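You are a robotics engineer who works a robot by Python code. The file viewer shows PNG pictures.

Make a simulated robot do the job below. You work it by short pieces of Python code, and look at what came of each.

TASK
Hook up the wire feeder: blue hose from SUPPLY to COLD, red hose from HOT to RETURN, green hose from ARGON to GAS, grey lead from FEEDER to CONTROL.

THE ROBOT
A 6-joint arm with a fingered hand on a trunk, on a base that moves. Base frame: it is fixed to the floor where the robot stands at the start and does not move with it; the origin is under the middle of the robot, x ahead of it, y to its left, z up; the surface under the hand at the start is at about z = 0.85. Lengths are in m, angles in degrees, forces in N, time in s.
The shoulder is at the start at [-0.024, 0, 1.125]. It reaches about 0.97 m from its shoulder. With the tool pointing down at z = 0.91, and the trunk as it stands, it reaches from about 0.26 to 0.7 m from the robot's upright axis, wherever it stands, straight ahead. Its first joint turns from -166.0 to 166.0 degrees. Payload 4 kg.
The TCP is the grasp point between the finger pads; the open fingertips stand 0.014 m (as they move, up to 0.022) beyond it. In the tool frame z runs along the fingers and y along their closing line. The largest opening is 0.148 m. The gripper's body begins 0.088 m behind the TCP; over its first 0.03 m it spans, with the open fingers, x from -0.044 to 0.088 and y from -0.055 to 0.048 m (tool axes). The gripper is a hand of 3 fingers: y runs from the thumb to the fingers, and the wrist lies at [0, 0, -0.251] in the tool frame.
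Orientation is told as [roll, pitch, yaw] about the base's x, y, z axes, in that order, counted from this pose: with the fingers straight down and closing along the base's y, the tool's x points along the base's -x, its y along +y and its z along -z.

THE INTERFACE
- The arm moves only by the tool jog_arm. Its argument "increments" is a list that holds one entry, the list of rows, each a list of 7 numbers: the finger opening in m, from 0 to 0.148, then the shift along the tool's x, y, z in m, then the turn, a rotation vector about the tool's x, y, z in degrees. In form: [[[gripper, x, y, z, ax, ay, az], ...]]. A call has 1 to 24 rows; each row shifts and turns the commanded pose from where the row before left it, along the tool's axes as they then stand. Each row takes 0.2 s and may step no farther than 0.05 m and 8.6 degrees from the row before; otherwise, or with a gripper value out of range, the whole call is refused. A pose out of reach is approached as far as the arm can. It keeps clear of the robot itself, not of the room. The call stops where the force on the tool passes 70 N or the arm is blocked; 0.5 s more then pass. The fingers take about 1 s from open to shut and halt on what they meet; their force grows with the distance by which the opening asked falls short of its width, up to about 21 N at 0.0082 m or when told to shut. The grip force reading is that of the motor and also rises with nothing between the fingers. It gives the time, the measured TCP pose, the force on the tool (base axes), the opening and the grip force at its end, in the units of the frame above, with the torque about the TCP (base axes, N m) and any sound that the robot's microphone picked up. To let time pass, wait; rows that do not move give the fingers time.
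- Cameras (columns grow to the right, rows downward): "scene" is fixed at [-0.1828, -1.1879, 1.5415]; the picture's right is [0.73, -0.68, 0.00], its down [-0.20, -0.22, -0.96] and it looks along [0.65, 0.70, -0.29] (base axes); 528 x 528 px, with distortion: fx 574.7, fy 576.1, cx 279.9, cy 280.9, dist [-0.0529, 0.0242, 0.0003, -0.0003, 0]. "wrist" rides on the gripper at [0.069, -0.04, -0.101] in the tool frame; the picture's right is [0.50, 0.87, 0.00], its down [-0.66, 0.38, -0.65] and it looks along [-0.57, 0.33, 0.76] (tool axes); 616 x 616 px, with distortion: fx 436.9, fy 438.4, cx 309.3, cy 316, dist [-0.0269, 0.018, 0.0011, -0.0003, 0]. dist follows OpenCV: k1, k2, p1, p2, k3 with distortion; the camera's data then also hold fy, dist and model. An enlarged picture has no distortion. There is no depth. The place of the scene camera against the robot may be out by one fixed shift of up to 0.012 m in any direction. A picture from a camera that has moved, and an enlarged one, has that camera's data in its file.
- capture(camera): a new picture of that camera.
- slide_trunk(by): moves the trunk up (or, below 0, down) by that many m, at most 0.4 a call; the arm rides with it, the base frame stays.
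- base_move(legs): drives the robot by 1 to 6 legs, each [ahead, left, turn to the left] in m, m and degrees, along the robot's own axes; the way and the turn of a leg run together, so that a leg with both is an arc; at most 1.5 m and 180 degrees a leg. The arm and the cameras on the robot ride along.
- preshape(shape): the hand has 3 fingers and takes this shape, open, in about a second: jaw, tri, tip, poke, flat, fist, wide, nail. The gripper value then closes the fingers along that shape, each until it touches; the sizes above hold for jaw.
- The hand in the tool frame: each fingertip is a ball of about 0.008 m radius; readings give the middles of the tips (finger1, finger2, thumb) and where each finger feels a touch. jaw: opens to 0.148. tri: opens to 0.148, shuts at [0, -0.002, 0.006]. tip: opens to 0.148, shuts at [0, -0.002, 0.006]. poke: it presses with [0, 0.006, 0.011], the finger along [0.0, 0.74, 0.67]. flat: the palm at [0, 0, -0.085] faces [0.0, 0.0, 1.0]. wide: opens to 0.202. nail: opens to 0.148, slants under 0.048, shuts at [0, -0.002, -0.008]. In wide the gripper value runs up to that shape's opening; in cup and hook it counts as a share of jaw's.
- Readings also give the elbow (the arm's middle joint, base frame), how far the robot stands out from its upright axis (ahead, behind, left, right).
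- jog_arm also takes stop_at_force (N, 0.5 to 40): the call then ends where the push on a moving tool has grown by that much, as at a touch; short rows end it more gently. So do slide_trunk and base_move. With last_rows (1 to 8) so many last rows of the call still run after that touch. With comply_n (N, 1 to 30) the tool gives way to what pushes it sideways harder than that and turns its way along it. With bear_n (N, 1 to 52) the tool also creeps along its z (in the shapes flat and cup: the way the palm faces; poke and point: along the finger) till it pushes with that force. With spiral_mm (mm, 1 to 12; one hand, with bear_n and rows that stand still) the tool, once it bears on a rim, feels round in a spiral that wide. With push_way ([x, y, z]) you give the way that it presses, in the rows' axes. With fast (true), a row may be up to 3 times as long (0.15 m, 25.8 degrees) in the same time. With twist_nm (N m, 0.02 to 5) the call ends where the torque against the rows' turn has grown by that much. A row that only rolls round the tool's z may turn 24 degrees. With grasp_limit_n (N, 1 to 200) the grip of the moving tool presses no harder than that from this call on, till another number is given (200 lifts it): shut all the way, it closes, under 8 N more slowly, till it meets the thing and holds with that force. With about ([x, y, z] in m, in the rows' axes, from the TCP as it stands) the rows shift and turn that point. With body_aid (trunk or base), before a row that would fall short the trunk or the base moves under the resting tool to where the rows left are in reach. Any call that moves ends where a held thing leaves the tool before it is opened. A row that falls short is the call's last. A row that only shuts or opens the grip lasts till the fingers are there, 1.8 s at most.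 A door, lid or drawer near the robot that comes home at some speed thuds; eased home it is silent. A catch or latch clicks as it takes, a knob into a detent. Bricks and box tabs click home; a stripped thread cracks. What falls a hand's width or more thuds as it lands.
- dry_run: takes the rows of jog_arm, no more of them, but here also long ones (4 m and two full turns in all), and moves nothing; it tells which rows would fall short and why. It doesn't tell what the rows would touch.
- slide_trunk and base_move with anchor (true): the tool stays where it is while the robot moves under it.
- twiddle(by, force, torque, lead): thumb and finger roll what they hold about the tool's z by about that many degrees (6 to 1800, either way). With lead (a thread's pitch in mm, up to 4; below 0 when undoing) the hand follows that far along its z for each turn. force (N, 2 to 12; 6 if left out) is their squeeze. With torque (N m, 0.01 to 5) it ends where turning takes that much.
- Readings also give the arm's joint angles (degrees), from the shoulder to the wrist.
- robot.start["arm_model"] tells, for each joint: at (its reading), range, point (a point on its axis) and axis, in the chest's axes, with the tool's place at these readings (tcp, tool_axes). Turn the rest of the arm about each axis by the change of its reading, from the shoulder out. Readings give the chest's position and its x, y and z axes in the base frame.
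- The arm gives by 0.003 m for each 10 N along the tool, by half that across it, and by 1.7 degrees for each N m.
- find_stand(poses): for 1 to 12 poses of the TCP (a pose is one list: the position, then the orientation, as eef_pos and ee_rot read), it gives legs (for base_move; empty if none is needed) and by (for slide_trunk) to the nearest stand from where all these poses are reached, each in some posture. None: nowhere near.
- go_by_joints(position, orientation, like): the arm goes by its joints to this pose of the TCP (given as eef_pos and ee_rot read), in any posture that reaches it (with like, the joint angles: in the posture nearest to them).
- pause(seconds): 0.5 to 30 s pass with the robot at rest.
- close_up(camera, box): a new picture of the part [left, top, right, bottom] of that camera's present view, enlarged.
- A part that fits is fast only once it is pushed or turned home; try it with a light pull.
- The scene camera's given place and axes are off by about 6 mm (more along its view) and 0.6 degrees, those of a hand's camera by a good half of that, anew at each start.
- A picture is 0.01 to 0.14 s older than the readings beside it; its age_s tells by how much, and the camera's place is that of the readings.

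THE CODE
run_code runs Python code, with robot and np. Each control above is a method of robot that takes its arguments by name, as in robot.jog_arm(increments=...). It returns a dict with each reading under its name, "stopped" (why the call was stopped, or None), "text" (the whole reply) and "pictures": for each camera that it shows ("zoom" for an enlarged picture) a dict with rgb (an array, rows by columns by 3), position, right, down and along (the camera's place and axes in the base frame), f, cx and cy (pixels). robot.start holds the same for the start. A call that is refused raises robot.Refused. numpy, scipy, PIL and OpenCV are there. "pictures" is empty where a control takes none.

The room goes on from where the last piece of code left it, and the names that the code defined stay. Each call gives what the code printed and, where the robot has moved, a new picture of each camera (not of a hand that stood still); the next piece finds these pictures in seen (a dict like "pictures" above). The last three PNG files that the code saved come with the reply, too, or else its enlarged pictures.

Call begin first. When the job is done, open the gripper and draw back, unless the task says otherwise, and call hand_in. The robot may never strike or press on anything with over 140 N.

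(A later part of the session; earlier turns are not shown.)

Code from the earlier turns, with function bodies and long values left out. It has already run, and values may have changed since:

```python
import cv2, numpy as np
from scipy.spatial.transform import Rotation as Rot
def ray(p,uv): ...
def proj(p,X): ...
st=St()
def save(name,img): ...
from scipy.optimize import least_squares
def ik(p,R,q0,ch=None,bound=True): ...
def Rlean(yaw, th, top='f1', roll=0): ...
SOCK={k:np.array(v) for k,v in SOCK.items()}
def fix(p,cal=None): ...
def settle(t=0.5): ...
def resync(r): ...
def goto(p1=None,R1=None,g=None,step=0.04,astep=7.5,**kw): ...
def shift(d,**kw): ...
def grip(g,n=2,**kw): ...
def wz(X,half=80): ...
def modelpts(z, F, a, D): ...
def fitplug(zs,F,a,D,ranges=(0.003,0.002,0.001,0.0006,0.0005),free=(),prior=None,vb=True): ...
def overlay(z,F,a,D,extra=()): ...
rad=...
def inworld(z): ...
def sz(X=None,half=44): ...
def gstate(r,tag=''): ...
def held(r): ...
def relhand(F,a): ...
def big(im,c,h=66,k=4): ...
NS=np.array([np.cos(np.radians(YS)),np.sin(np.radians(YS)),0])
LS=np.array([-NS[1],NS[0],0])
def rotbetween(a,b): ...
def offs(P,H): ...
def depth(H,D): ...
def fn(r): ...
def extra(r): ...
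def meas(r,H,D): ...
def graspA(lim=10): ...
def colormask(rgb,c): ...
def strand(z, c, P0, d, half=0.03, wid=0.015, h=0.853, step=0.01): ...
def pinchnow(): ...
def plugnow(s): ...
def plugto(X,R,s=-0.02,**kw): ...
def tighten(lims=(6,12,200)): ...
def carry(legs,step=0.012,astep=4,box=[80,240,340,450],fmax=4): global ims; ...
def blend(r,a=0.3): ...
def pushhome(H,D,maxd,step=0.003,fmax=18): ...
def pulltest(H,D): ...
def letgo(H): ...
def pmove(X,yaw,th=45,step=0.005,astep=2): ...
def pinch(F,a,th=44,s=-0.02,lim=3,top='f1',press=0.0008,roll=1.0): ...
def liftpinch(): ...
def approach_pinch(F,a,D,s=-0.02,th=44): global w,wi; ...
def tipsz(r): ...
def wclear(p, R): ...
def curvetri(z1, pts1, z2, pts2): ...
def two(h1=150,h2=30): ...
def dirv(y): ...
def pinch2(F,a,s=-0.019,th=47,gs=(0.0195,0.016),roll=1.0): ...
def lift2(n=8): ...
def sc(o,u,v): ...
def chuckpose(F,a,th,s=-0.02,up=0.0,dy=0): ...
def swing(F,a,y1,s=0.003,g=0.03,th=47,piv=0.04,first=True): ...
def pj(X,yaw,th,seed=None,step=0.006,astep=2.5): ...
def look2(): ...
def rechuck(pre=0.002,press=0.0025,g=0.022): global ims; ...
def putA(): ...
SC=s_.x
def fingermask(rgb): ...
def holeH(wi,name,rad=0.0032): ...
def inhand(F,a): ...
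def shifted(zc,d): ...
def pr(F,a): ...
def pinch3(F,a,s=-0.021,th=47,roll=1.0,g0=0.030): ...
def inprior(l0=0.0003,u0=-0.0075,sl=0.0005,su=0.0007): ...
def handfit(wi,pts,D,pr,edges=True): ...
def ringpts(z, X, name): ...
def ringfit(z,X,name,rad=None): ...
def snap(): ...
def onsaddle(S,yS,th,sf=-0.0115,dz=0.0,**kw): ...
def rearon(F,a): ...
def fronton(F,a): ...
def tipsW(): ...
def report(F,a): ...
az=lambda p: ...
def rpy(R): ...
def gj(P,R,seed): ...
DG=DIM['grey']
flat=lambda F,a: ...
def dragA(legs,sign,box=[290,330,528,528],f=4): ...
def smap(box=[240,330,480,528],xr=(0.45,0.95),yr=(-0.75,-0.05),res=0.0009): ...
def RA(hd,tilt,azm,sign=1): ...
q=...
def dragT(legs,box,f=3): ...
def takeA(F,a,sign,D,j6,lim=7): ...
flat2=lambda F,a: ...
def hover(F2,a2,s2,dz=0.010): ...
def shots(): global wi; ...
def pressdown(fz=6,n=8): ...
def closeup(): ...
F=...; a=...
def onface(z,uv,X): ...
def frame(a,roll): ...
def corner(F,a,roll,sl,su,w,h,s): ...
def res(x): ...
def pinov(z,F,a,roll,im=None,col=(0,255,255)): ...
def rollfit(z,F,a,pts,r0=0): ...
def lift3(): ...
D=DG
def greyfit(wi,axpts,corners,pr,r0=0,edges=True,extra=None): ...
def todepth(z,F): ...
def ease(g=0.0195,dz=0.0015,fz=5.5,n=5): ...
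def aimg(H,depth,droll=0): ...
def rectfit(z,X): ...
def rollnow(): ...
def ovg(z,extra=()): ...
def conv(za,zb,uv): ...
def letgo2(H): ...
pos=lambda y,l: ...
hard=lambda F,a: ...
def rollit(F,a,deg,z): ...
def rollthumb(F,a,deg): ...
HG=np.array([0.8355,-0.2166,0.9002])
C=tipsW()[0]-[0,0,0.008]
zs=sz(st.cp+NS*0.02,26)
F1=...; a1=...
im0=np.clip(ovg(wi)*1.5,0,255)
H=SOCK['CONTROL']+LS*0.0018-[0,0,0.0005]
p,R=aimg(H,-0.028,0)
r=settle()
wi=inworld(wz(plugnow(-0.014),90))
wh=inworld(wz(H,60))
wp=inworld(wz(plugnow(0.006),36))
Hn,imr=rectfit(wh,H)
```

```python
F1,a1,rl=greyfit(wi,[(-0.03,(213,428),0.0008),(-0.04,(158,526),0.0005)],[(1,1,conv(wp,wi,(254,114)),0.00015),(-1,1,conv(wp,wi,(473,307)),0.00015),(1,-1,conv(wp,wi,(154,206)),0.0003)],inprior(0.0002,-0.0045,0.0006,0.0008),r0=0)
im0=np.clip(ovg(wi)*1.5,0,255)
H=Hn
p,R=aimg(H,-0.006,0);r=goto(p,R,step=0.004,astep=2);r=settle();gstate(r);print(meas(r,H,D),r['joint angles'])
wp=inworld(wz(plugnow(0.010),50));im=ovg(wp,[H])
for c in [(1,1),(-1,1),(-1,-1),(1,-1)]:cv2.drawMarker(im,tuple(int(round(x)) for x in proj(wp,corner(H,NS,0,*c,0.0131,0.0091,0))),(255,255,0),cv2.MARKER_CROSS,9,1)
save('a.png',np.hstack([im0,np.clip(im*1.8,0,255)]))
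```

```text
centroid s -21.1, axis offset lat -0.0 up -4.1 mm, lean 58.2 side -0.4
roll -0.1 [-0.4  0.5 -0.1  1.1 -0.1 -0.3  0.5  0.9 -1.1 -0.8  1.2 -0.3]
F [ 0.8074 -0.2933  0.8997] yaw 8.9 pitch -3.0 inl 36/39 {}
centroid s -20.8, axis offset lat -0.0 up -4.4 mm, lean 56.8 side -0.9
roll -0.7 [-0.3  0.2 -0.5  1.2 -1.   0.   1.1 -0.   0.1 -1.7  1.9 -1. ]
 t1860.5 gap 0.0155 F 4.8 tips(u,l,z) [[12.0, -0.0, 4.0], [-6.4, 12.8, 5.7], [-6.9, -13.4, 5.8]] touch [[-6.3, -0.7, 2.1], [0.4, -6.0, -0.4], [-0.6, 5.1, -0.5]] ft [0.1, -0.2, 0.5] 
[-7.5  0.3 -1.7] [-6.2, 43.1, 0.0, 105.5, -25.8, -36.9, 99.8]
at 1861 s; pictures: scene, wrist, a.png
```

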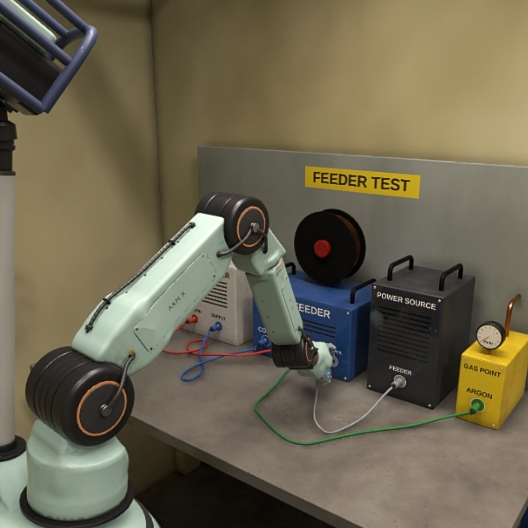

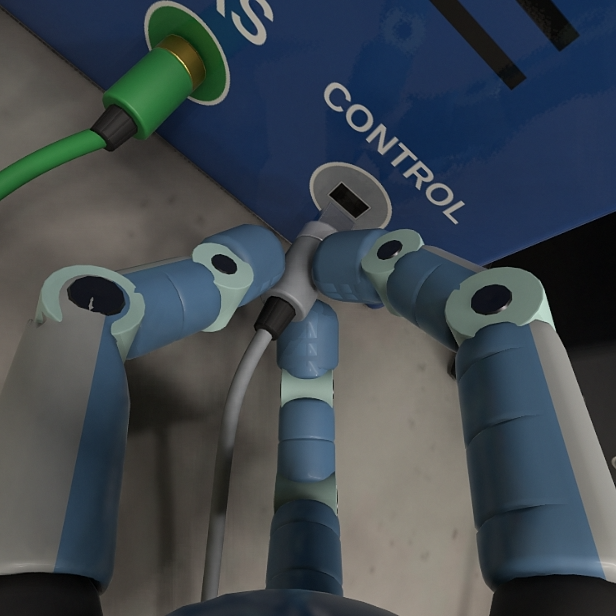

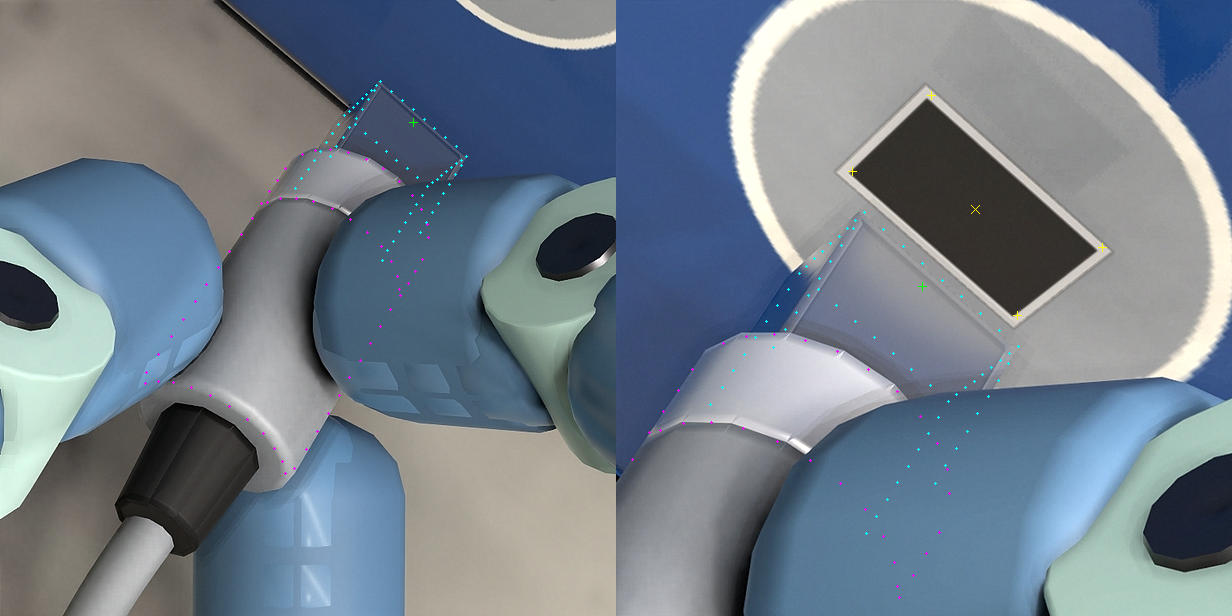

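```python
H=Hn+[0,0,0.0004]
p,R=aimg(H,-0.002,0);r=goto(p,R,step=0.0015,astep=2,a=0);print(meas(r,H,D))
for i in range(5):
    r=shift(NS*0.0012,step=0.0006,a=0);print(depth(H,D).round(1),meas(r,H,D),fn(r),r['gripper_force'],extra(r))
    if fn(r)[0]<-1.5 or not held(r):break
r=settle();print(fn(r),r.get('mean force'))
wp=inworld(wz(plugnow(0.006),45));save('a.png',np.clip(wp['rgb'].astype(float)*1.9,0,255))
```

```text
[-2.8 -0.8  0.3]
[-0.8 -0.   0. ] [-1.2  0.2  0.7] [-0.2 -0.5 -0.4] 4.8 []
[ 0.4 -0.   0. ] [0.8 0.4 0.7] [ 0.3 -0.5 -1.1] 5.1 []
[ 1.6 -0.   0. ] [ 1.9 -0.2 -0.3] [ 2.2 -0.1 -0.6] 5.1 []
[ 2.8 -0.   0. ] [2.7 0.4 0.5] [0.9 1.6 0.4] 4.9 []
[ 4. -0.  0.] [3.5 0.5 0.5] [-1.5 -0.3 -0.8] 4.8 []
[-1.1 -0.  -1.7] [-1.49, 0.22, -0.53]
at 1865 s; pictures: scene, wrist, a.png
```

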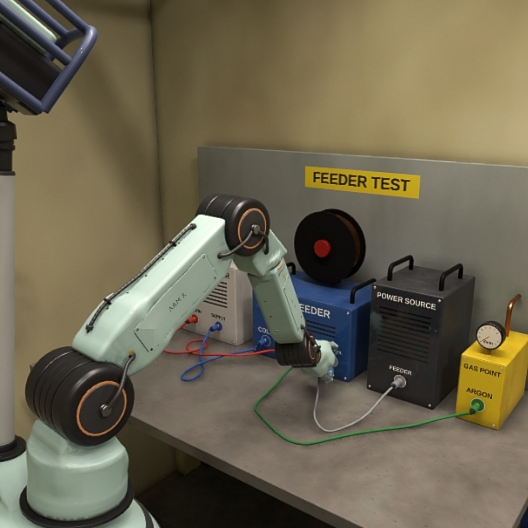

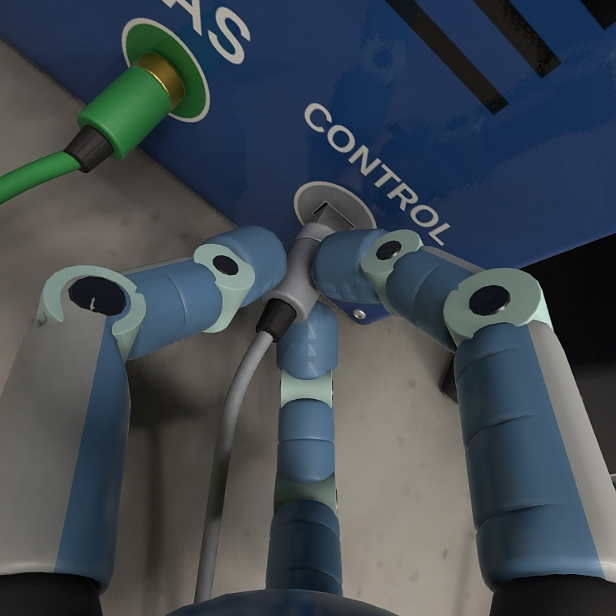

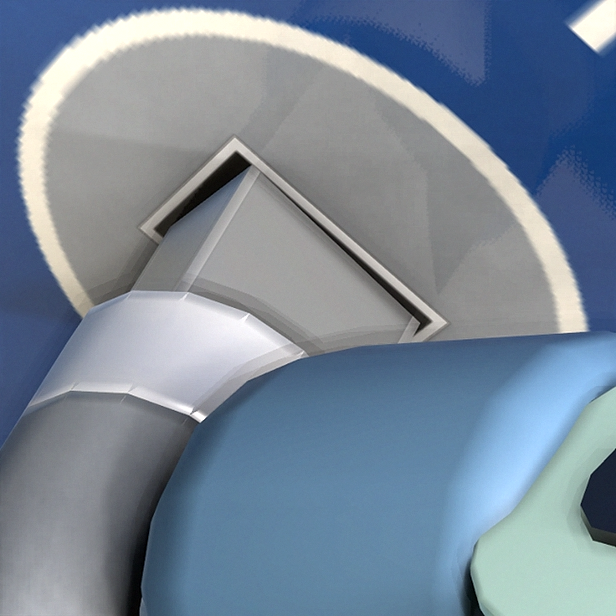

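```python
Q=Rot.from_rotvec(NS*np.radians(-2)).as_matrix();C=plugnow(0)
r=goto(C+Q@(st.cp-C)+LS*0.0003+NS*0.0008,Q@st.cR,step=0.0004,astep=0.7,a=0);print(meas(r,H,D),fn(r))
r=shift(NS*0.001,step=0.0003,grasp_limit_n=12,a=0);gstate(r);print(meas(r,H,D),fn(r))
r=shift(NS*0.0015,step=0.0005,a=0);gstate(r);print(meas(r,H,D),fn(r))
if held(r):
    r=shift(NS*0.0005,step=0.0002,grasp_limit_n=200,a=0);gstate(r);print(meas(r,H,D),fn(r))
if held(r):
    sn=pushhome(H,D,0.0135,step=0.002)
r=settle();print(meas(r,H,D),fn(r))
wp=inworld(wz(plugnow(-0.016),90));save('a.png',np.clip(ovg(wp,[H])*1.6,0,255))
```

```text
[ 4.3  0.9 -0.5] [-2.6 -0.8  0. ]
 t1867.4 gap 0.0149 F 12.1 tips(u,l,z) [[10.3, 0.6, 3.9], [-6.4, 13.5, 6.1], [-6.6, -12.5, 4.8]] touch [[-4.5, -0.3, 4.9], [0.7, -5.8, -1.1], [0.5, 5.3, 0.2]] ft [-3.1, -0.8, 1.1] 
[ 4.7 -0.3  0.9] [-3.2 -0.2  1.1]
 t1868.3 gap 0.0149 F 11.7 tips(u,l,z) [[11.0, -0.5, 3.8], [-6.4, 13.5, 6.1], [-6.6, -12.5, 4.8]] touch [[-5.5, 0.1, 5.5], [0.0, -4.4, -2.0], [0.8, 5.6, 0.4]] ft [-5.4, -2.3, 0.0] 
[ 5.7 -1.   1. ] [-5.7 -1.3  0. ]
 t1869.3 gap 0.0153 F 20.7 tips(u,l,z) [[9.5, 0.5, 2.7], [-5.4, 13.5, 4.9], [-7.2, -11.2, 4.8]] touch [[-2.7, -0.4, 6.2], [-0.3, -4.8, 0.2], [2.2, 4.4, -0.2]] ft [-3.1, -1.2, 1.2] 
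[ 6.  -0.6  1.8] [-3.3 -0.6  1.2]
[ 9.8  0.3 -0. ] [ 7.1 -0.5  2.3] [-6.  -1.1  2.3] 21.1 []
[11.8  0.3 -0. ] [ 9.2 -1.   1.8] [-4.4 -1.   1.3] 20.8 []
[13.8  0.3 -0. ] [10.5 -0.2  1.3] [-6.8 -1.3  2.8] 21.3 []
 t1872.0 gap 0.0154 F 21.3 tips(u,l,z) [[9.5, 0.5, 2.7], [-5.4, 13.5, 4.9], [-6.6, -12.1, 5.2]] touch [[-4.2, 0.1, 6.0], [0.7, -4.4, 0.5], [1.5, 4.8, -1.1]] ft [-6.5, -2.5, 2.8] 
[10.7 -0.2  1.3] [-6.9 -1.3  1.5]
at 1872 s; pictures: scene, wrist, a.png
```

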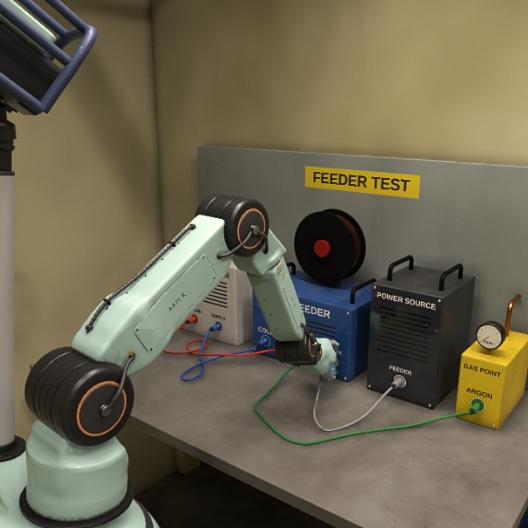

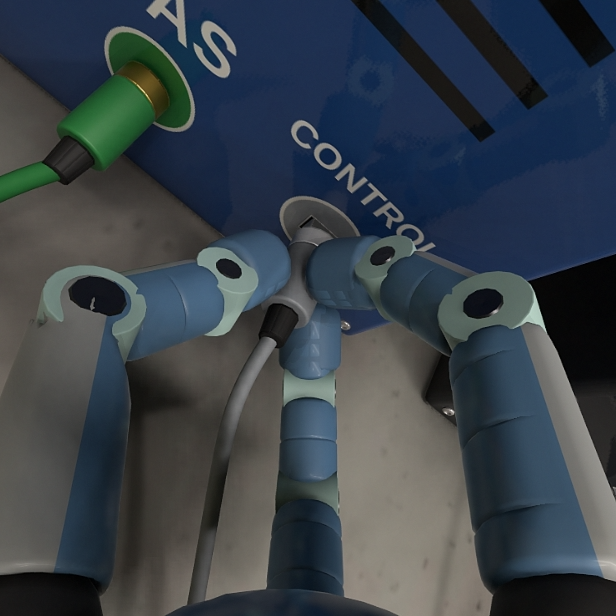

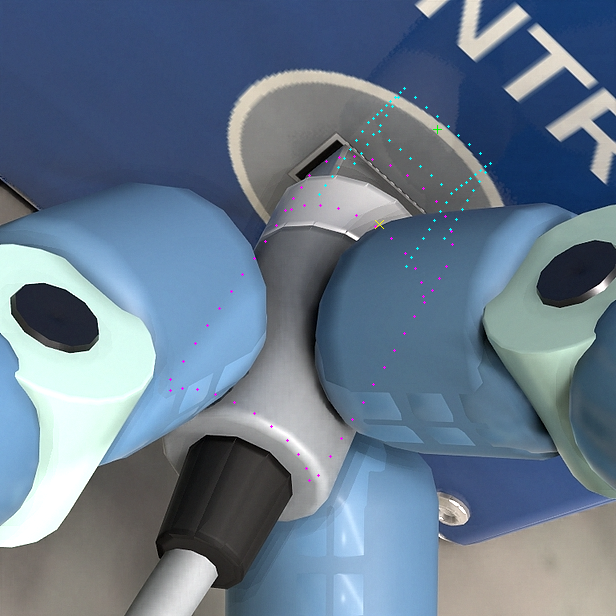

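```python
import inspect
s=pushhome(H,D,0.026,step=0.002,fmax=21);print(s)
zs=sz(H);save('b.png',big(zs['rgb'],proj(fix(zs,SC),H),88,3))
```

```text
[15.8  0.3 -0. ] [10.5 -1.4  2.5] [-9.3 -1.5  2.6] 21.4 []
[17.8  0.3 -0. ] [13.2 -2.2  2.4] [-12.6  -1.9   0.5] 21.1 []
[19.8  0.3 -0. ] [14.3 -0.9  0.8] [-13.1  -2.1  -0.4] 21.0 []
[21.8  0.3 -0. ] [14.5 -0.9  0.8] [-14.8  -2.7   1.4] 20.8 []
[23.8  0.3 -0. ] [15.8 -1.3  1.4] [-16.4  -1.2   0.6] 20.5 []
[25.8  0.3 -0. ] [24.1 -3.   4.5] [-2.6 -2.4  5.2] 14.7 []
[27.8  0.3 -0. ] [23.8 -0.7  4.1] [-5.3 -0.7  7.9] 0.2 []
 t1878.8 gap 0.0051 F 0.2 tips(u,l,z) [[3.2, -3.0, 2.3], [3.0, 7.5, 4.2], [-5.8, -10.6, 6.5]] touch [None, None, None] ft [-5.1, -1.6, 7.9] 
False
crop origin 151 166 scale 3
at 1879 s; pictures: scene, wrist, b.png
```

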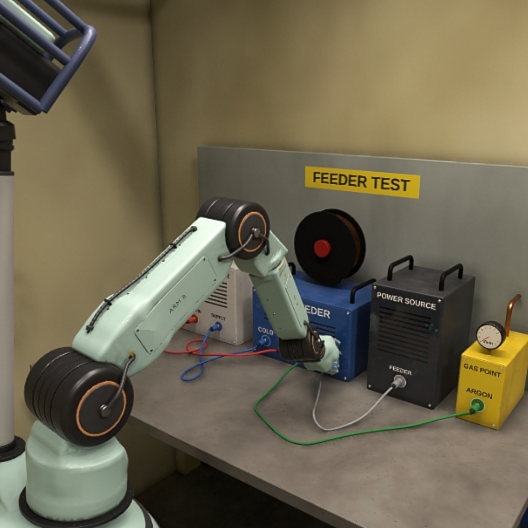

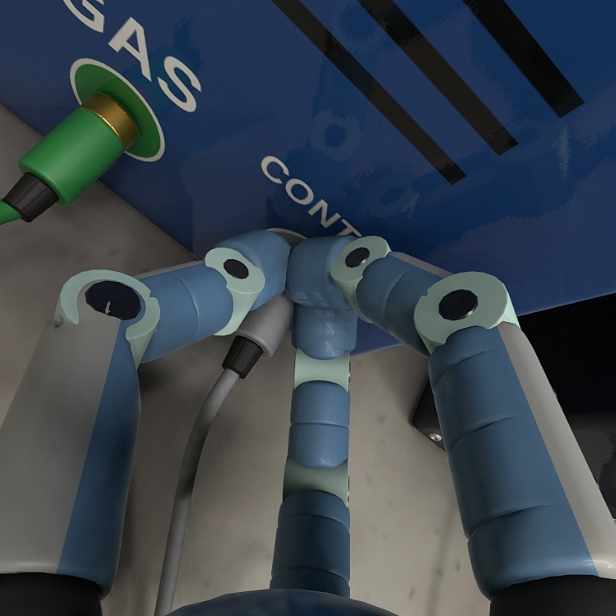

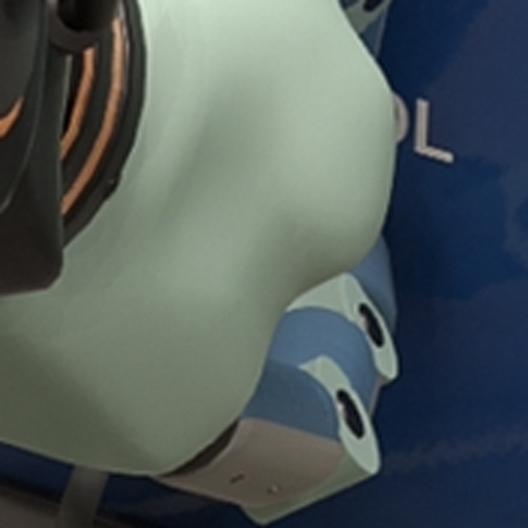

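```python
r=shift(-NS*0.003+[0,0,0.008],step=0.004,a=0);gstate(r)
resync(settle())
r=shift(-NS*0.015+[0,0,0.03],step=0.008,stop_at_force=4);gstate(r)
r=grip(0.04,3);gstate(r)
print(r['eef_pos'],r['ee_rot'])
```

```text
STOPPED stopped in row 3: the held thing left the tool; the commanded pose is now the measured one
 t1880.1 gap 0.0025 F 20.8 tips(u,l,z) [[1.4, -3.4, 1.3], [2.9, 4.8, 4.7], [-5.8, -10.6, 6.5]] touch [None, None, None] ft [-1.7, 0.2, -0.6] stopped in row 3: the held thing left the tool; the commanded pose is now the measured one
 t1882.3 gap 0.0 F 20.9 tips(u,l,z) [[3.1, -2.6, 4.0], [0.6, 5.8, 6.3], [-4.4, -8.1, 7.5]] touch [None, None, None] ft [-0.1, -0.2, -0.1] 
 t1883.7 gap 0.0404 F 0.0 tips(u,l,z) [[27.6, 0.2, 5.2], [-14.0, 24.1, 6.2], [-14.1, -24.9, 5.2]] touch [None, None, None] ft [-0.1, 0.3, 0.0] 
[0.819, -0.2961, 0.9478] [5.7, 59.3, -150.0]
at 1884 s; pictures: scene, wrist
```

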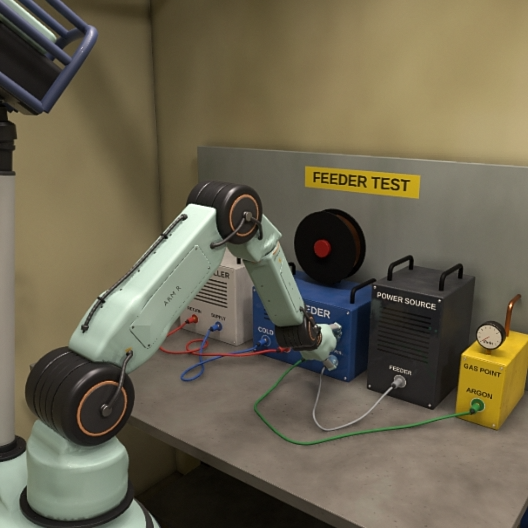

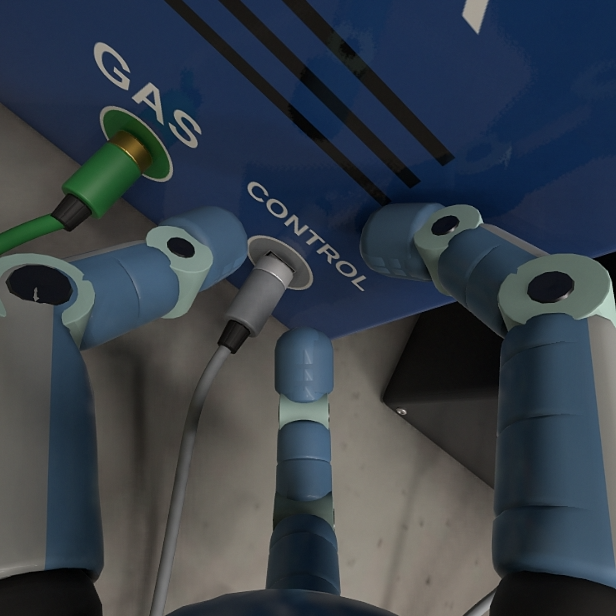

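```python
resync(settle())
z1=wz(H-NS*0.015,70);save('a.png',z1['rgb'])
z2=wz(HG-NS*0.015,90);save('c.png',z2['rgb'])
zs=sz(H-NS*0.015,44);save('b.png',zs['rgb'])
print(z1['rgb'].shape, proj(z1,H), proj(z2,HG), SOCK)
```

```text
(616, 616, 3) [388.7782 192.973 ] [395.5994 226.6586] {'RETURN': array([0.7595, 0.2062, 0.9012]), 'SUPPLY': array([0.7765, 0.1078, 0.9011]), 'COLD': array([ 0.8083, -0.0692,  0.9008]), 'HOT': array([ 0.8193, -0.1371,  0.9015]), 'GAS': array([ 0.8353, -0.2185,  0.901 ]), 'CONTROL': array([ 0.8477, -0.2878,  0.901 ]), 'FEEDER': array([ 0.8823, -0.4744,  0.9011]), 'ARGON': array([ 0.915 , -0.6617,  0.9008])}
at 1884 s; pictures: scene, wrist, a.png, c.png, b.png
```

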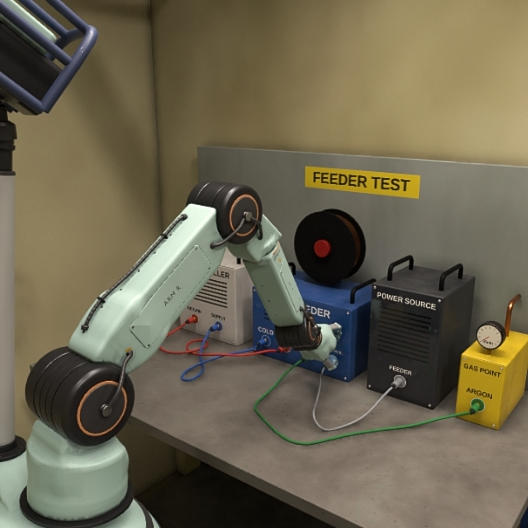

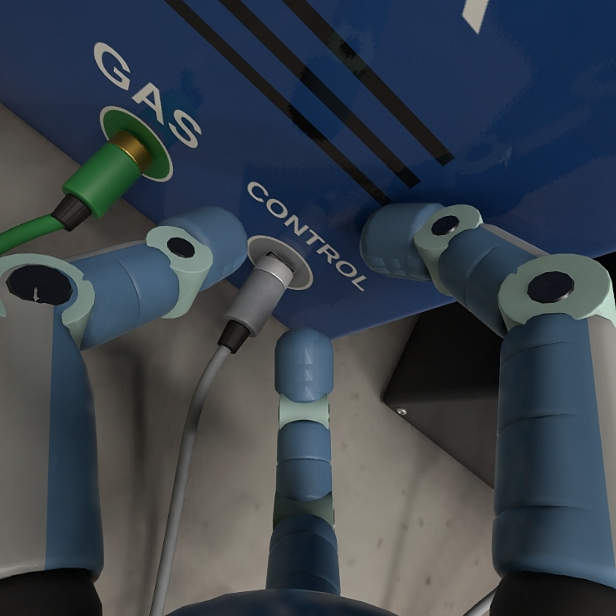

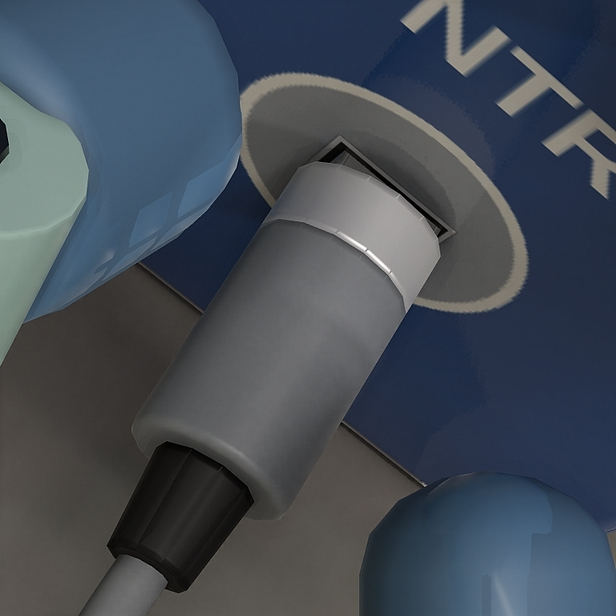

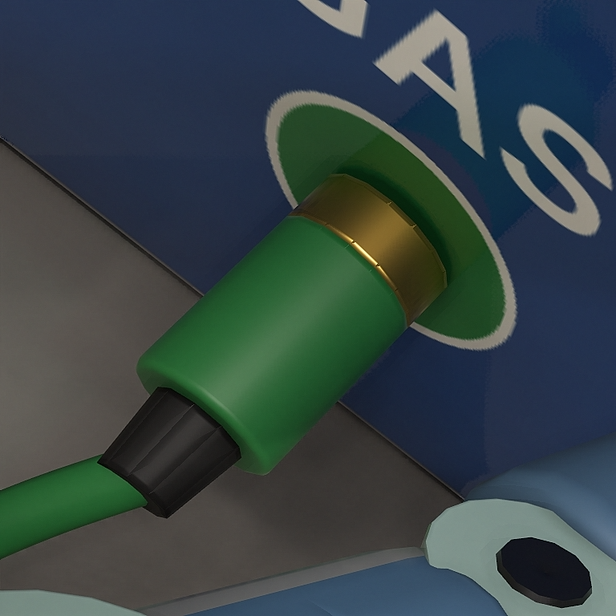

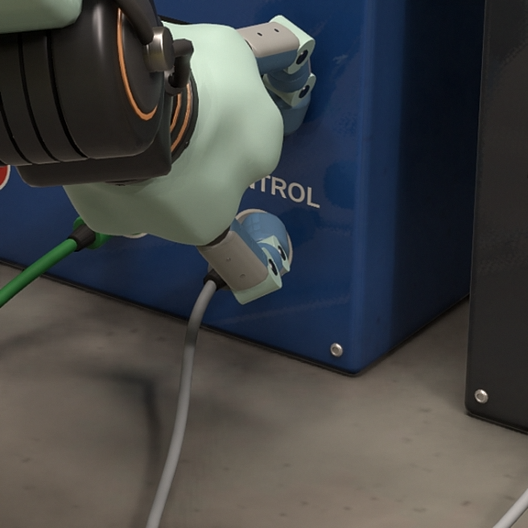

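```python
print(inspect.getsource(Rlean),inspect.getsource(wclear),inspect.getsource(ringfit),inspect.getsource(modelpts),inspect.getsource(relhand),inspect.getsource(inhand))
R1=Rlean(10.2,58,'f1');p1=H-NS*0.04+np.array([0,0,0.075])
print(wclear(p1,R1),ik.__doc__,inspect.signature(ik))
r=shift([0,0,0.025]);r=goto(p1,R1);resync(settle());print(r['joint_angles'] if 'joint_angles' in r else r.keys())
z2=wz(H-NS*0.015,55);save('a.png',z2['rgb'])
zs=sz(H-NS*0.015,44);save('b.png',zs['rgb'])
```

```text
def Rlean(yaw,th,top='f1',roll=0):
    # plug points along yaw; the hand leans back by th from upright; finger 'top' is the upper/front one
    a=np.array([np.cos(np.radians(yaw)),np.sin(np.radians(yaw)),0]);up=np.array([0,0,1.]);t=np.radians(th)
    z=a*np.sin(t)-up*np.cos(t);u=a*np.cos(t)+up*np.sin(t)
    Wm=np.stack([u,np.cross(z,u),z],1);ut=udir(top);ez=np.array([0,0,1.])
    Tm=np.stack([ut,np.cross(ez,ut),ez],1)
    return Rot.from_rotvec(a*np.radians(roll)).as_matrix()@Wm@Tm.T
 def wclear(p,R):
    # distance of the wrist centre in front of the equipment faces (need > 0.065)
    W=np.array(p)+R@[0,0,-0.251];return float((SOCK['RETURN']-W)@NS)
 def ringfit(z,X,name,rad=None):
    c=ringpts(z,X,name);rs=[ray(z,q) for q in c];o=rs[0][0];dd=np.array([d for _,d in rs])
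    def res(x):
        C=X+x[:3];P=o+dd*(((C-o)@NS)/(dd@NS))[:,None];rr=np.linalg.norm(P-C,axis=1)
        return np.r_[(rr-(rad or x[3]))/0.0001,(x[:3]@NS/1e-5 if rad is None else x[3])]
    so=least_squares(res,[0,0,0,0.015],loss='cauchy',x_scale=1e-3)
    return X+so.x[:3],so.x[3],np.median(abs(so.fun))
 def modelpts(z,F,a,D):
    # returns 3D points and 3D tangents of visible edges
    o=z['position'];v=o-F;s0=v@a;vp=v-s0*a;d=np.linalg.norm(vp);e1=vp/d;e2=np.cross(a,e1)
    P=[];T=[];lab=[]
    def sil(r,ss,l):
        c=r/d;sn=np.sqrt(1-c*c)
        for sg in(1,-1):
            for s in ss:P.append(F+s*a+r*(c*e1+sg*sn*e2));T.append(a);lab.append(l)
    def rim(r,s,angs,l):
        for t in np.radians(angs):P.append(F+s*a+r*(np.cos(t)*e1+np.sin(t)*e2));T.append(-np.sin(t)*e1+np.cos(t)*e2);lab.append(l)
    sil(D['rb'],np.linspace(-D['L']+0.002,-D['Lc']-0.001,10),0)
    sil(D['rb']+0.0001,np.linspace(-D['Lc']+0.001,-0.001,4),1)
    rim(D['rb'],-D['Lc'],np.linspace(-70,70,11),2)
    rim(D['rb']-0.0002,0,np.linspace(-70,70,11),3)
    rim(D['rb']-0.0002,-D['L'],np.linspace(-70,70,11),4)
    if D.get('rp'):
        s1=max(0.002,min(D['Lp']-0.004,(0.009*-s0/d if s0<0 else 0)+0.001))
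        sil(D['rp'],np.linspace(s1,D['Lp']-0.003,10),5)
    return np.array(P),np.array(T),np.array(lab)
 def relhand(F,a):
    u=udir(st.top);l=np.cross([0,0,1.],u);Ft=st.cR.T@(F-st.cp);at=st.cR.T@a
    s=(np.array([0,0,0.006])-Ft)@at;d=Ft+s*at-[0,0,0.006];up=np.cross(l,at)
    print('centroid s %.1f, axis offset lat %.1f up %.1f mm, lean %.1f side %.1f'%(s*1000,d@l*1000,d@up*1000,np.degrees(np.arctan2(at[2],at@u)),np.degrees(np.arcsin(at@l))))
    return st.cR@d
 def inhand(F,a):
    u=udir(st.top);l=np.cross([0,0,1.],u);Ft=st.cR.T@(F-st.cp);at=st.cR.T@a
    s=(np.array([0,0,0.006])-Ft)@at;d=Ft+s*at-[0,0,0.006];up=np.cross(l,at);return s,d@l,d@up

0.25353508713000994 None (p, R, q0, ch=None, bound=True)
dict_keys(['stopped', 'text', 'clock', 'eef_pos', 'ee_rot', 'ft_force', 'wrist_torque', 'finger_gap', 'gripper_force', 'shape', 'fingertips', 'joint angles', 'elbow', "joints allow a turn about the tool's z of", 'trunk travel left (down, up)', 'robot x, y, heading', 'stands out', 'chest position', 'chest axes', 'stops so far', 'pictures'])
at 1887 s; pictures: scene, wrist, a.png, b.png
```

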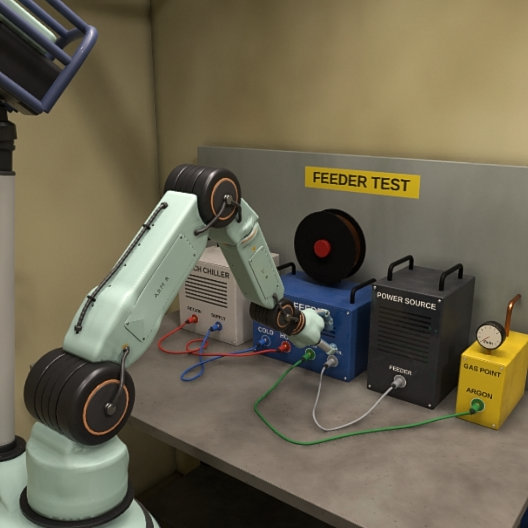

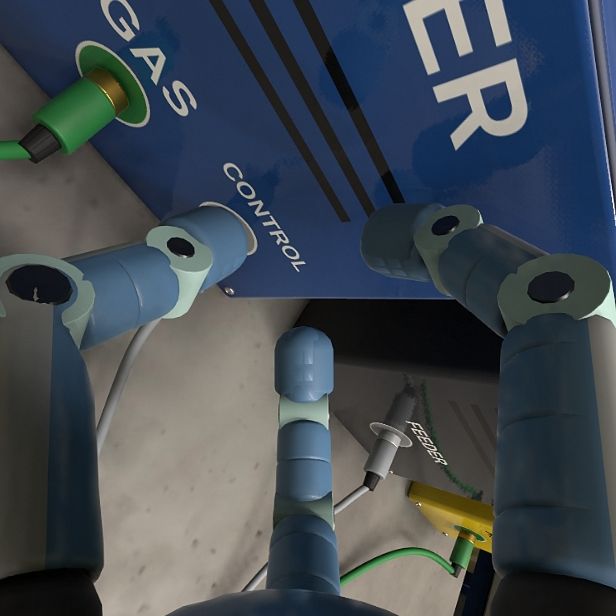

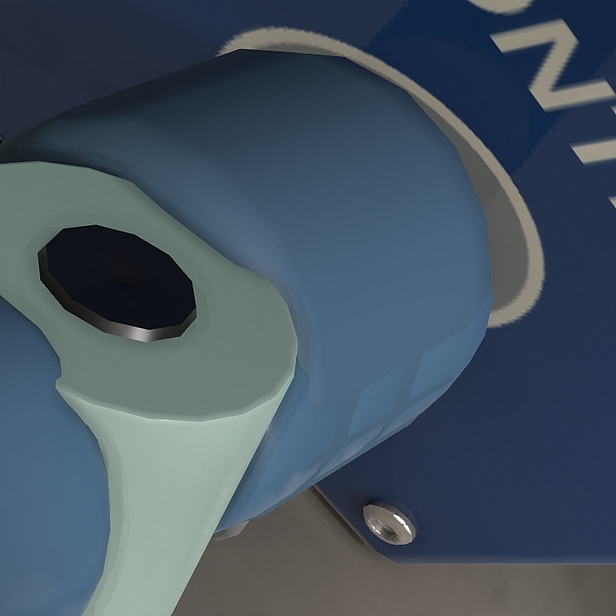

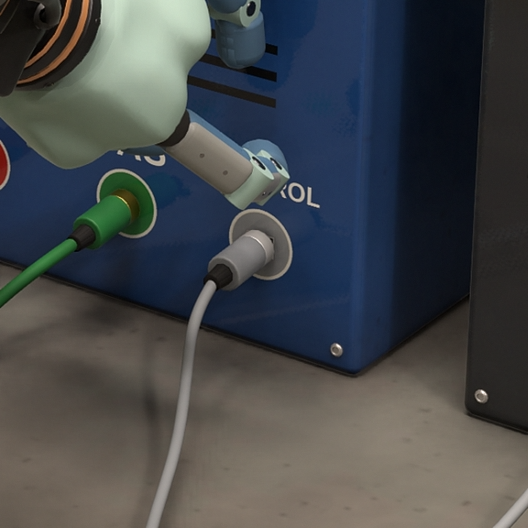

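```python
w1=inworld(z1) if False else z1
C1,rad,q=ringfit(z1,H,'CONTROL');print(C1,rad,q)
zs2=sz(H-NS*0.012,22);zf=fix(zs2,SC)
C2,rad,q=ringfit(zf,H,'CONTROL');print(C2,rad,q)
def tilt(p): return NS*np.cos(np.radians(p))+np.array([0,0,1.])*np.sin(np.radians(p))
# shift the scene camera so that both see the ring at the same place
zf['position']=zf['position']+(C1-C2)
for p0 in (8,15):
  F,a,_=fitplug([z1,zf],C1-tilt(p0)*0.005,tilt(p0),DG,ranges=(0.002,0.001,0.0006));print(offs(F,C1).round(1),offs(F+a*0.013,C1).round(1))
save('a.png',overlay(z1,F,a,DG,[C1]));save('b.png',overlay(zf,F,a,DG,[C1]))
```

```text
Traceback (most recent call last):
  File "code299", line 2, in <module>
    C1,rad,q=ringfit(z1,H,'CONTROL');print(C1,rad,q)
             ~~~~~~~^^^^^^^^^^^^^^^^
  File "code157", line 26, in ringfit
    c=ringpts(z,X,name);rs=[ray(z,q) for q in c];o=rs[0][0];dd=np.array([d for _,d in rs])
  File "code157", line 21, in ringpts
    i=min([j for j in range(1,n) if stt[j,4]>1500],key=lambda j:np.linalg.norm(cen[j]-uv))
ValueError: min() iterable argument is empty
at 1887 s; pictures: none, as the robot has not moved
```

```python
def ringman(z,pts,X,rad=None):
    rs=[ray(z,q) for q in pts];o=rs[0][0];dd=np.array([d for _,d in rs])
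    def res(x):
        C=X+x[:3];P=o+dd*(((C-o)@NS)/(dd@NS))[:,None];rr=np.linalg.norm(P-C,axis=1)
        return np.r_[(rr-(rad or x[3]))/0.0001,(x[:3]@NS/1e-5 if rad is None else x[3])]
    so=least_squares(res,[0,0,0,0.015],x_scale=1e-3)
    return X+so.x[:3],so.x[3],np.median(abs(so.fun))
pts=[(240,100),(255,80),(290,72),(350,81),(400,102),(450,135),(500,190),(527,260),(515,298),(470,313),(420,306),(272,208),(245,155)]
print(ringman(z1,pts,H))
zs2=sz(H-NS*0.012,22);save('b.png',zs2['rgb'])
```

```text
(array([ 0.8474, -0.2861,  0.8996]), np.float64(0.016278066214668676), np.float64(1.8531153299924072))
at 1887 s; pictures: b.png
```

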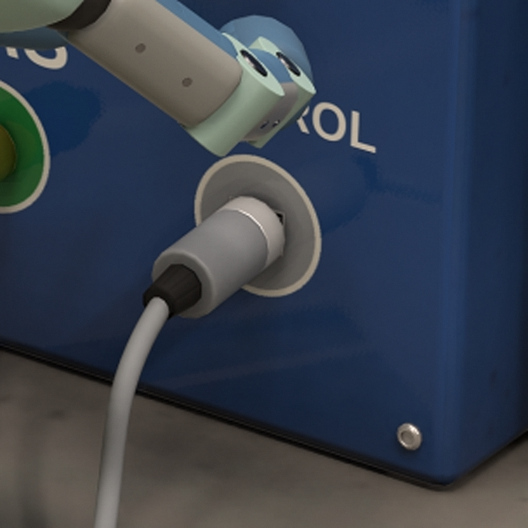

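```python
C1=ringman(z1,pts,H)[0]
zf=fix(zs2,SC)
p2=[(241,153),(212,162),(196,185),(194,210),(270,160),(298,182),(316,215),(321,248),(313,277),(293,294),(270,297),(245,289)]
C2,rad,q=ringman(zf,p2,H);print(C1,C2,rad,q)
def tilt(p): return NS*np.cos(np.radians(p))+np.array([0,0,1.])*np.sin(np.radians(p))
zf['position']=zf['position']+(C1-C2)
for p0 in (8,15):
  F,a,_=fitplug([z1,zf],C1-tilt(p0)*0.005,tilt(p0),DG,ranges=(0.002,0.001,0.0006));print(offs(F,C1).round(1),offs(F+a*0.013,C1).round(1))
save('a.png',overlay(z1,F,a,DG,[C1]));save('b.png',overlay(zf,F,a,DG,[C1]))
```

```text
[ 0.8474 -0.2861  0.8996] [ 0.8477 -0.2876  0.9013] 0.016325861129401004 1.764953443146068
F [ 0.8444 -0.2867  0.8991] yaw 12.3 pitch 2.9 inl 74/86 {}
[-3.1 -0.1 -0.5] [9.9 0.4 0.2]
F [ 0.8429 -0.2869  0.8997] yaw 14.0 pitch 13.2 inl 47/61 {}
[-4.6 -0.   0.1] [8.  0.8 3.1]
at 1887 s; pictures: a.png, b.png
```

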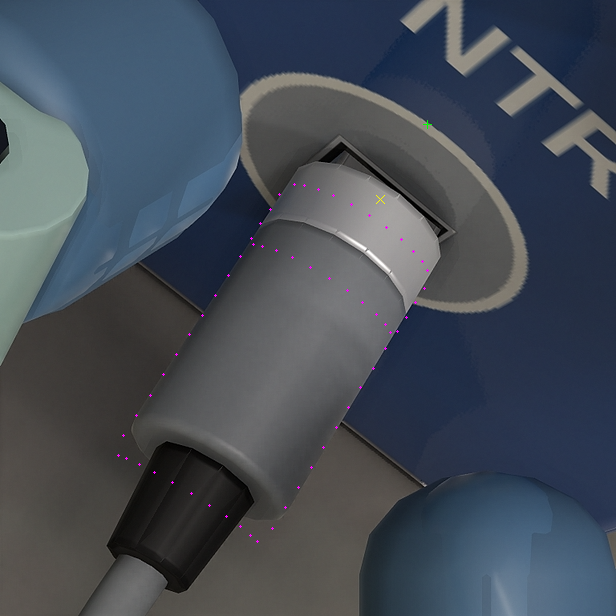

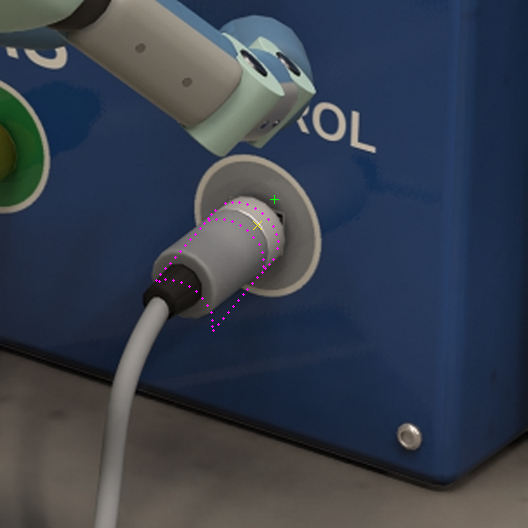

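```python
a0=tilt(2.5);F0=H-NS*0.0031-np.array([0,0,0.001])
st.top='f1'
P,R=chuckpose(F0,NS,62,s=-0.021,up=0.0)
print(P,wclear(P,R))
r=goto(P+[0,0,0.035]-NS*0.004,R,g=0.036,step=0.02);gstate(r)
r=goto(P+[0,0,0.012],R,step=0.006,stop_at_force=3);r=settle();resync(r);gstate(r);print(r['joint angles'])
z3=wz(H-NS*0.015,110)
F,a,_=fitplug([z3],F0,a0,DG,ranges=(0.002,0.001),prior=lambda F,a:[((F-H)@NS+0.0031)/0.0005,(a[2]-0.05)/0.02,(a@LS-0.035)/0.02]);print(offs(F,H))
save('a.png',overlay(z3,F,a,DG,[H]))
```

```text
[ 0.8185 -0.2914  0.9033] 0.25169254635949134
 t1887.4 gap 0.0344 F 0.2 tips(u,l,z) [[20.4, 0.6, 4.0], [-10.9, 17.1, 3.8], [-11.8, -20.2, 4.2]] touch [None, None, None] ft [-0.6, 0.0, -0.8] 
 t1889.3 gap 0.0359 F 0.0 tips(u,l,z) [[24.5, -0.8, 5.2], [-13.8, 22.5, 6.1], [-13.2, -22.7, 6.0]] touch [None, None, None] ft [0.8, -0.2, 0.0] 
[-12.7, 44.1, 0.0, 104.3, 5.0, -38.3, 55.7]
F [ 0.8445 -0.2853  0.8989] yaw 13.4 pitch 3.8 inl 62/69 {}
[-2.7223  1.4128 -2.5545]
at 1889 s; pictures: scene, wrist, a.png
```

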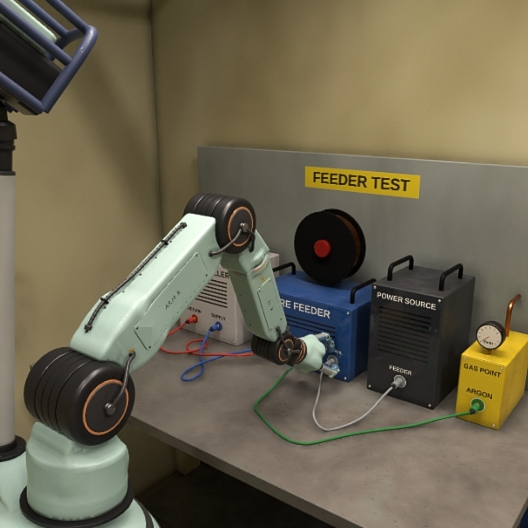

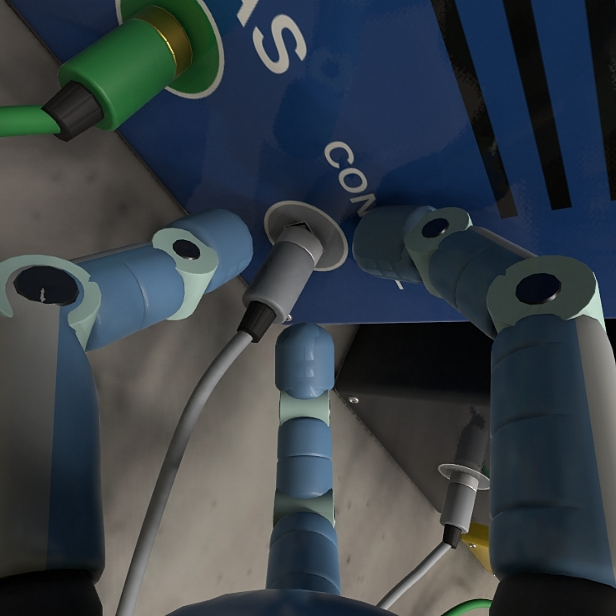

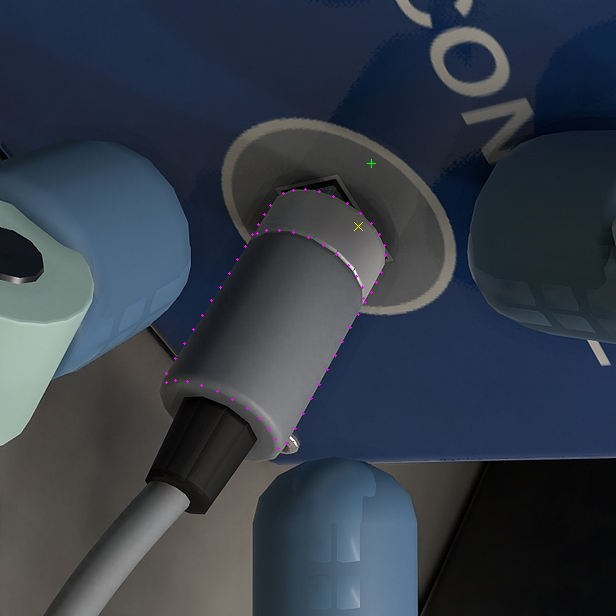

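```python
Fg,ag=F.copy(),a.copy()
P,R=chuckpose(Fg-LS*0.0007,NS,62,s=-0.021,up=-0.0018)
r=goto(P,R,step=0.004,stop_at_force=2.5);r=settle();r=goto(P,R);r=settle();gstate(r);print((np.array(r['eef_pos'])-P).round(4))
r=grip(0.026,2,grasp_limit_n=3);r=settle();gstate(r)
r=grip(0.012,2,grasp_limit_n=3);r=settle();gstate(r);print(fn(r))
```

```text
t1891.7 gap 0.0359 F 0.1 tips(u,l,z) [[24.5, -0.8, 5.2], [-13.8, 22.5, 6.1], [-13.2, -22.7, 6.0]] touch [None, None, None] ft [0.4, 0.5, -0.2] 
[ 0.001  -0.001  -0.0006]
 t1893.3 gap 0.0269 F 0.2 tips(u,l,z) [[20.5, 0.4, 6.4], [-10.2, 18.4, 5.1], [-10.2, -18.6, 5.0]] touch [None, None, None] ft [-0.3, -0.1, -0.2] 
 t1895.1 gap 0.0172 F 2.8 tips(u,l,z) [[17.8, -0.1, 5.8], [-8.2, 13.0, 5.3], [-6.8, -11.9, 5.6]] touch [[-6.1, 0.4, 3.2], [3.1, -6.3, -2.1], [2.7, 4.8, -2.3]] ft [0.8, -1.2, 2.5] 
[ 0.6 -1.3  2.5]
at 1895 s; pictures: scene, wrist
```

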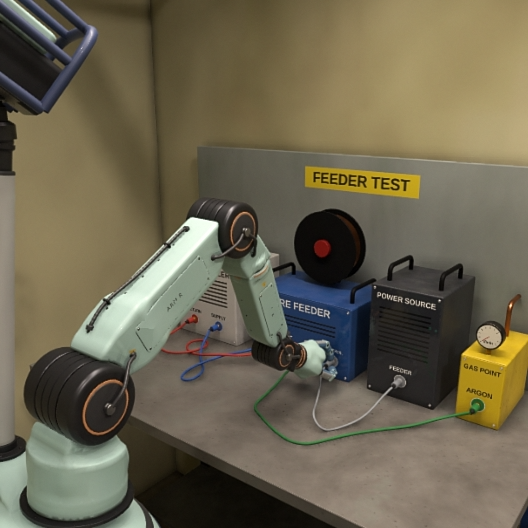

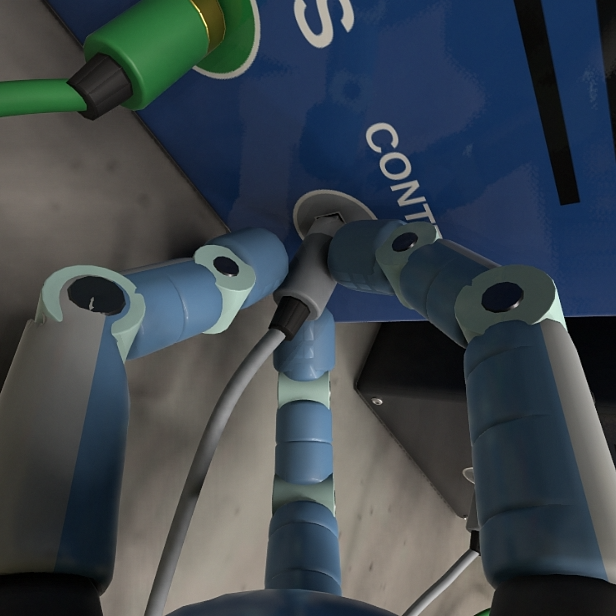

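```python
for lim in (7,13,200):
    r=grip(0.0,2,grasp_limit_n=lim);r=settle();gstate(r,lim);f=fn(r);print(f)
    d=(LS*f[1]+np.array([0,0,1.])*f[2])*0.0003
    if np.linalg.norm(d)>0.0004: r=shift(d,a=0);r=settle();print('  relieved',fn(r))
gstate(r)
z3=wz(H-NS*0.015,90);save('a.png',z3['rgb'])
```

```text
7 t1896.2 gap 0.0171 F 7.3 tips(u,l,z) [[15.7, 0.3, 6.2], [-8.2, 13.0, 5.3], [-6.8, -11.9, 5.6]] touch [[-3.3, -0.4, 4.4], [2.5, -7.1, -2.0], [3.0, 5.6, -1.3]] ft [1.1, 0.1, 2.2] 
[ 1.1 -0.1  2.2]
  relieved [0.4 0.1 2.6]
13 t1898.0 gap 0.0161 F 13.0 tips(u,l,z) [[15.7, 0.3, 6.2], [-6.9, 12.2, 4.7], [-6.8, -11.0, 4.3]] touch [[-3.0, -0.9, 4.8], [2.0, -5.9, -1.5], [2.3, 4.0, -0.6]] ft [2.6, 0.0, 2.7] 
[ 2.6 -0.5  2.7]
  relieved [ 3.5 -0.1  1.5]
200 t1900.2 gap 0.0159 F 20.9 tips(u,l,z) [[15.7, 0.3, 6.2], [-7.2, 11.2, 3.6], [-6.8, -11.0, 4.3]] touch [[-2.6, -0.0, 5.6], [2.1, -3.3, -0.6], [3.2, 3.5, -0.1]] ft [4.0, 0.8, 3.0] 
[4.1 0.1 3. ]
  relieved [2.9 1.6 1.7]
 t1900.9 gap 0.0159 F 20.8 tips(u,l,z) [[16.2, 0.6, 4.9], [-7.2, 11.2, 3.6], [-6.8, -11.0, 4.3]] touch [[-3.1, 0.5, 6.8], [2.1, -4.6, -0.9], [2.8, 4.2, -0.4]] ft [2.6, 2.1, 1.7]
at 1901 s; pictures: scene, wrist, a.png
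```

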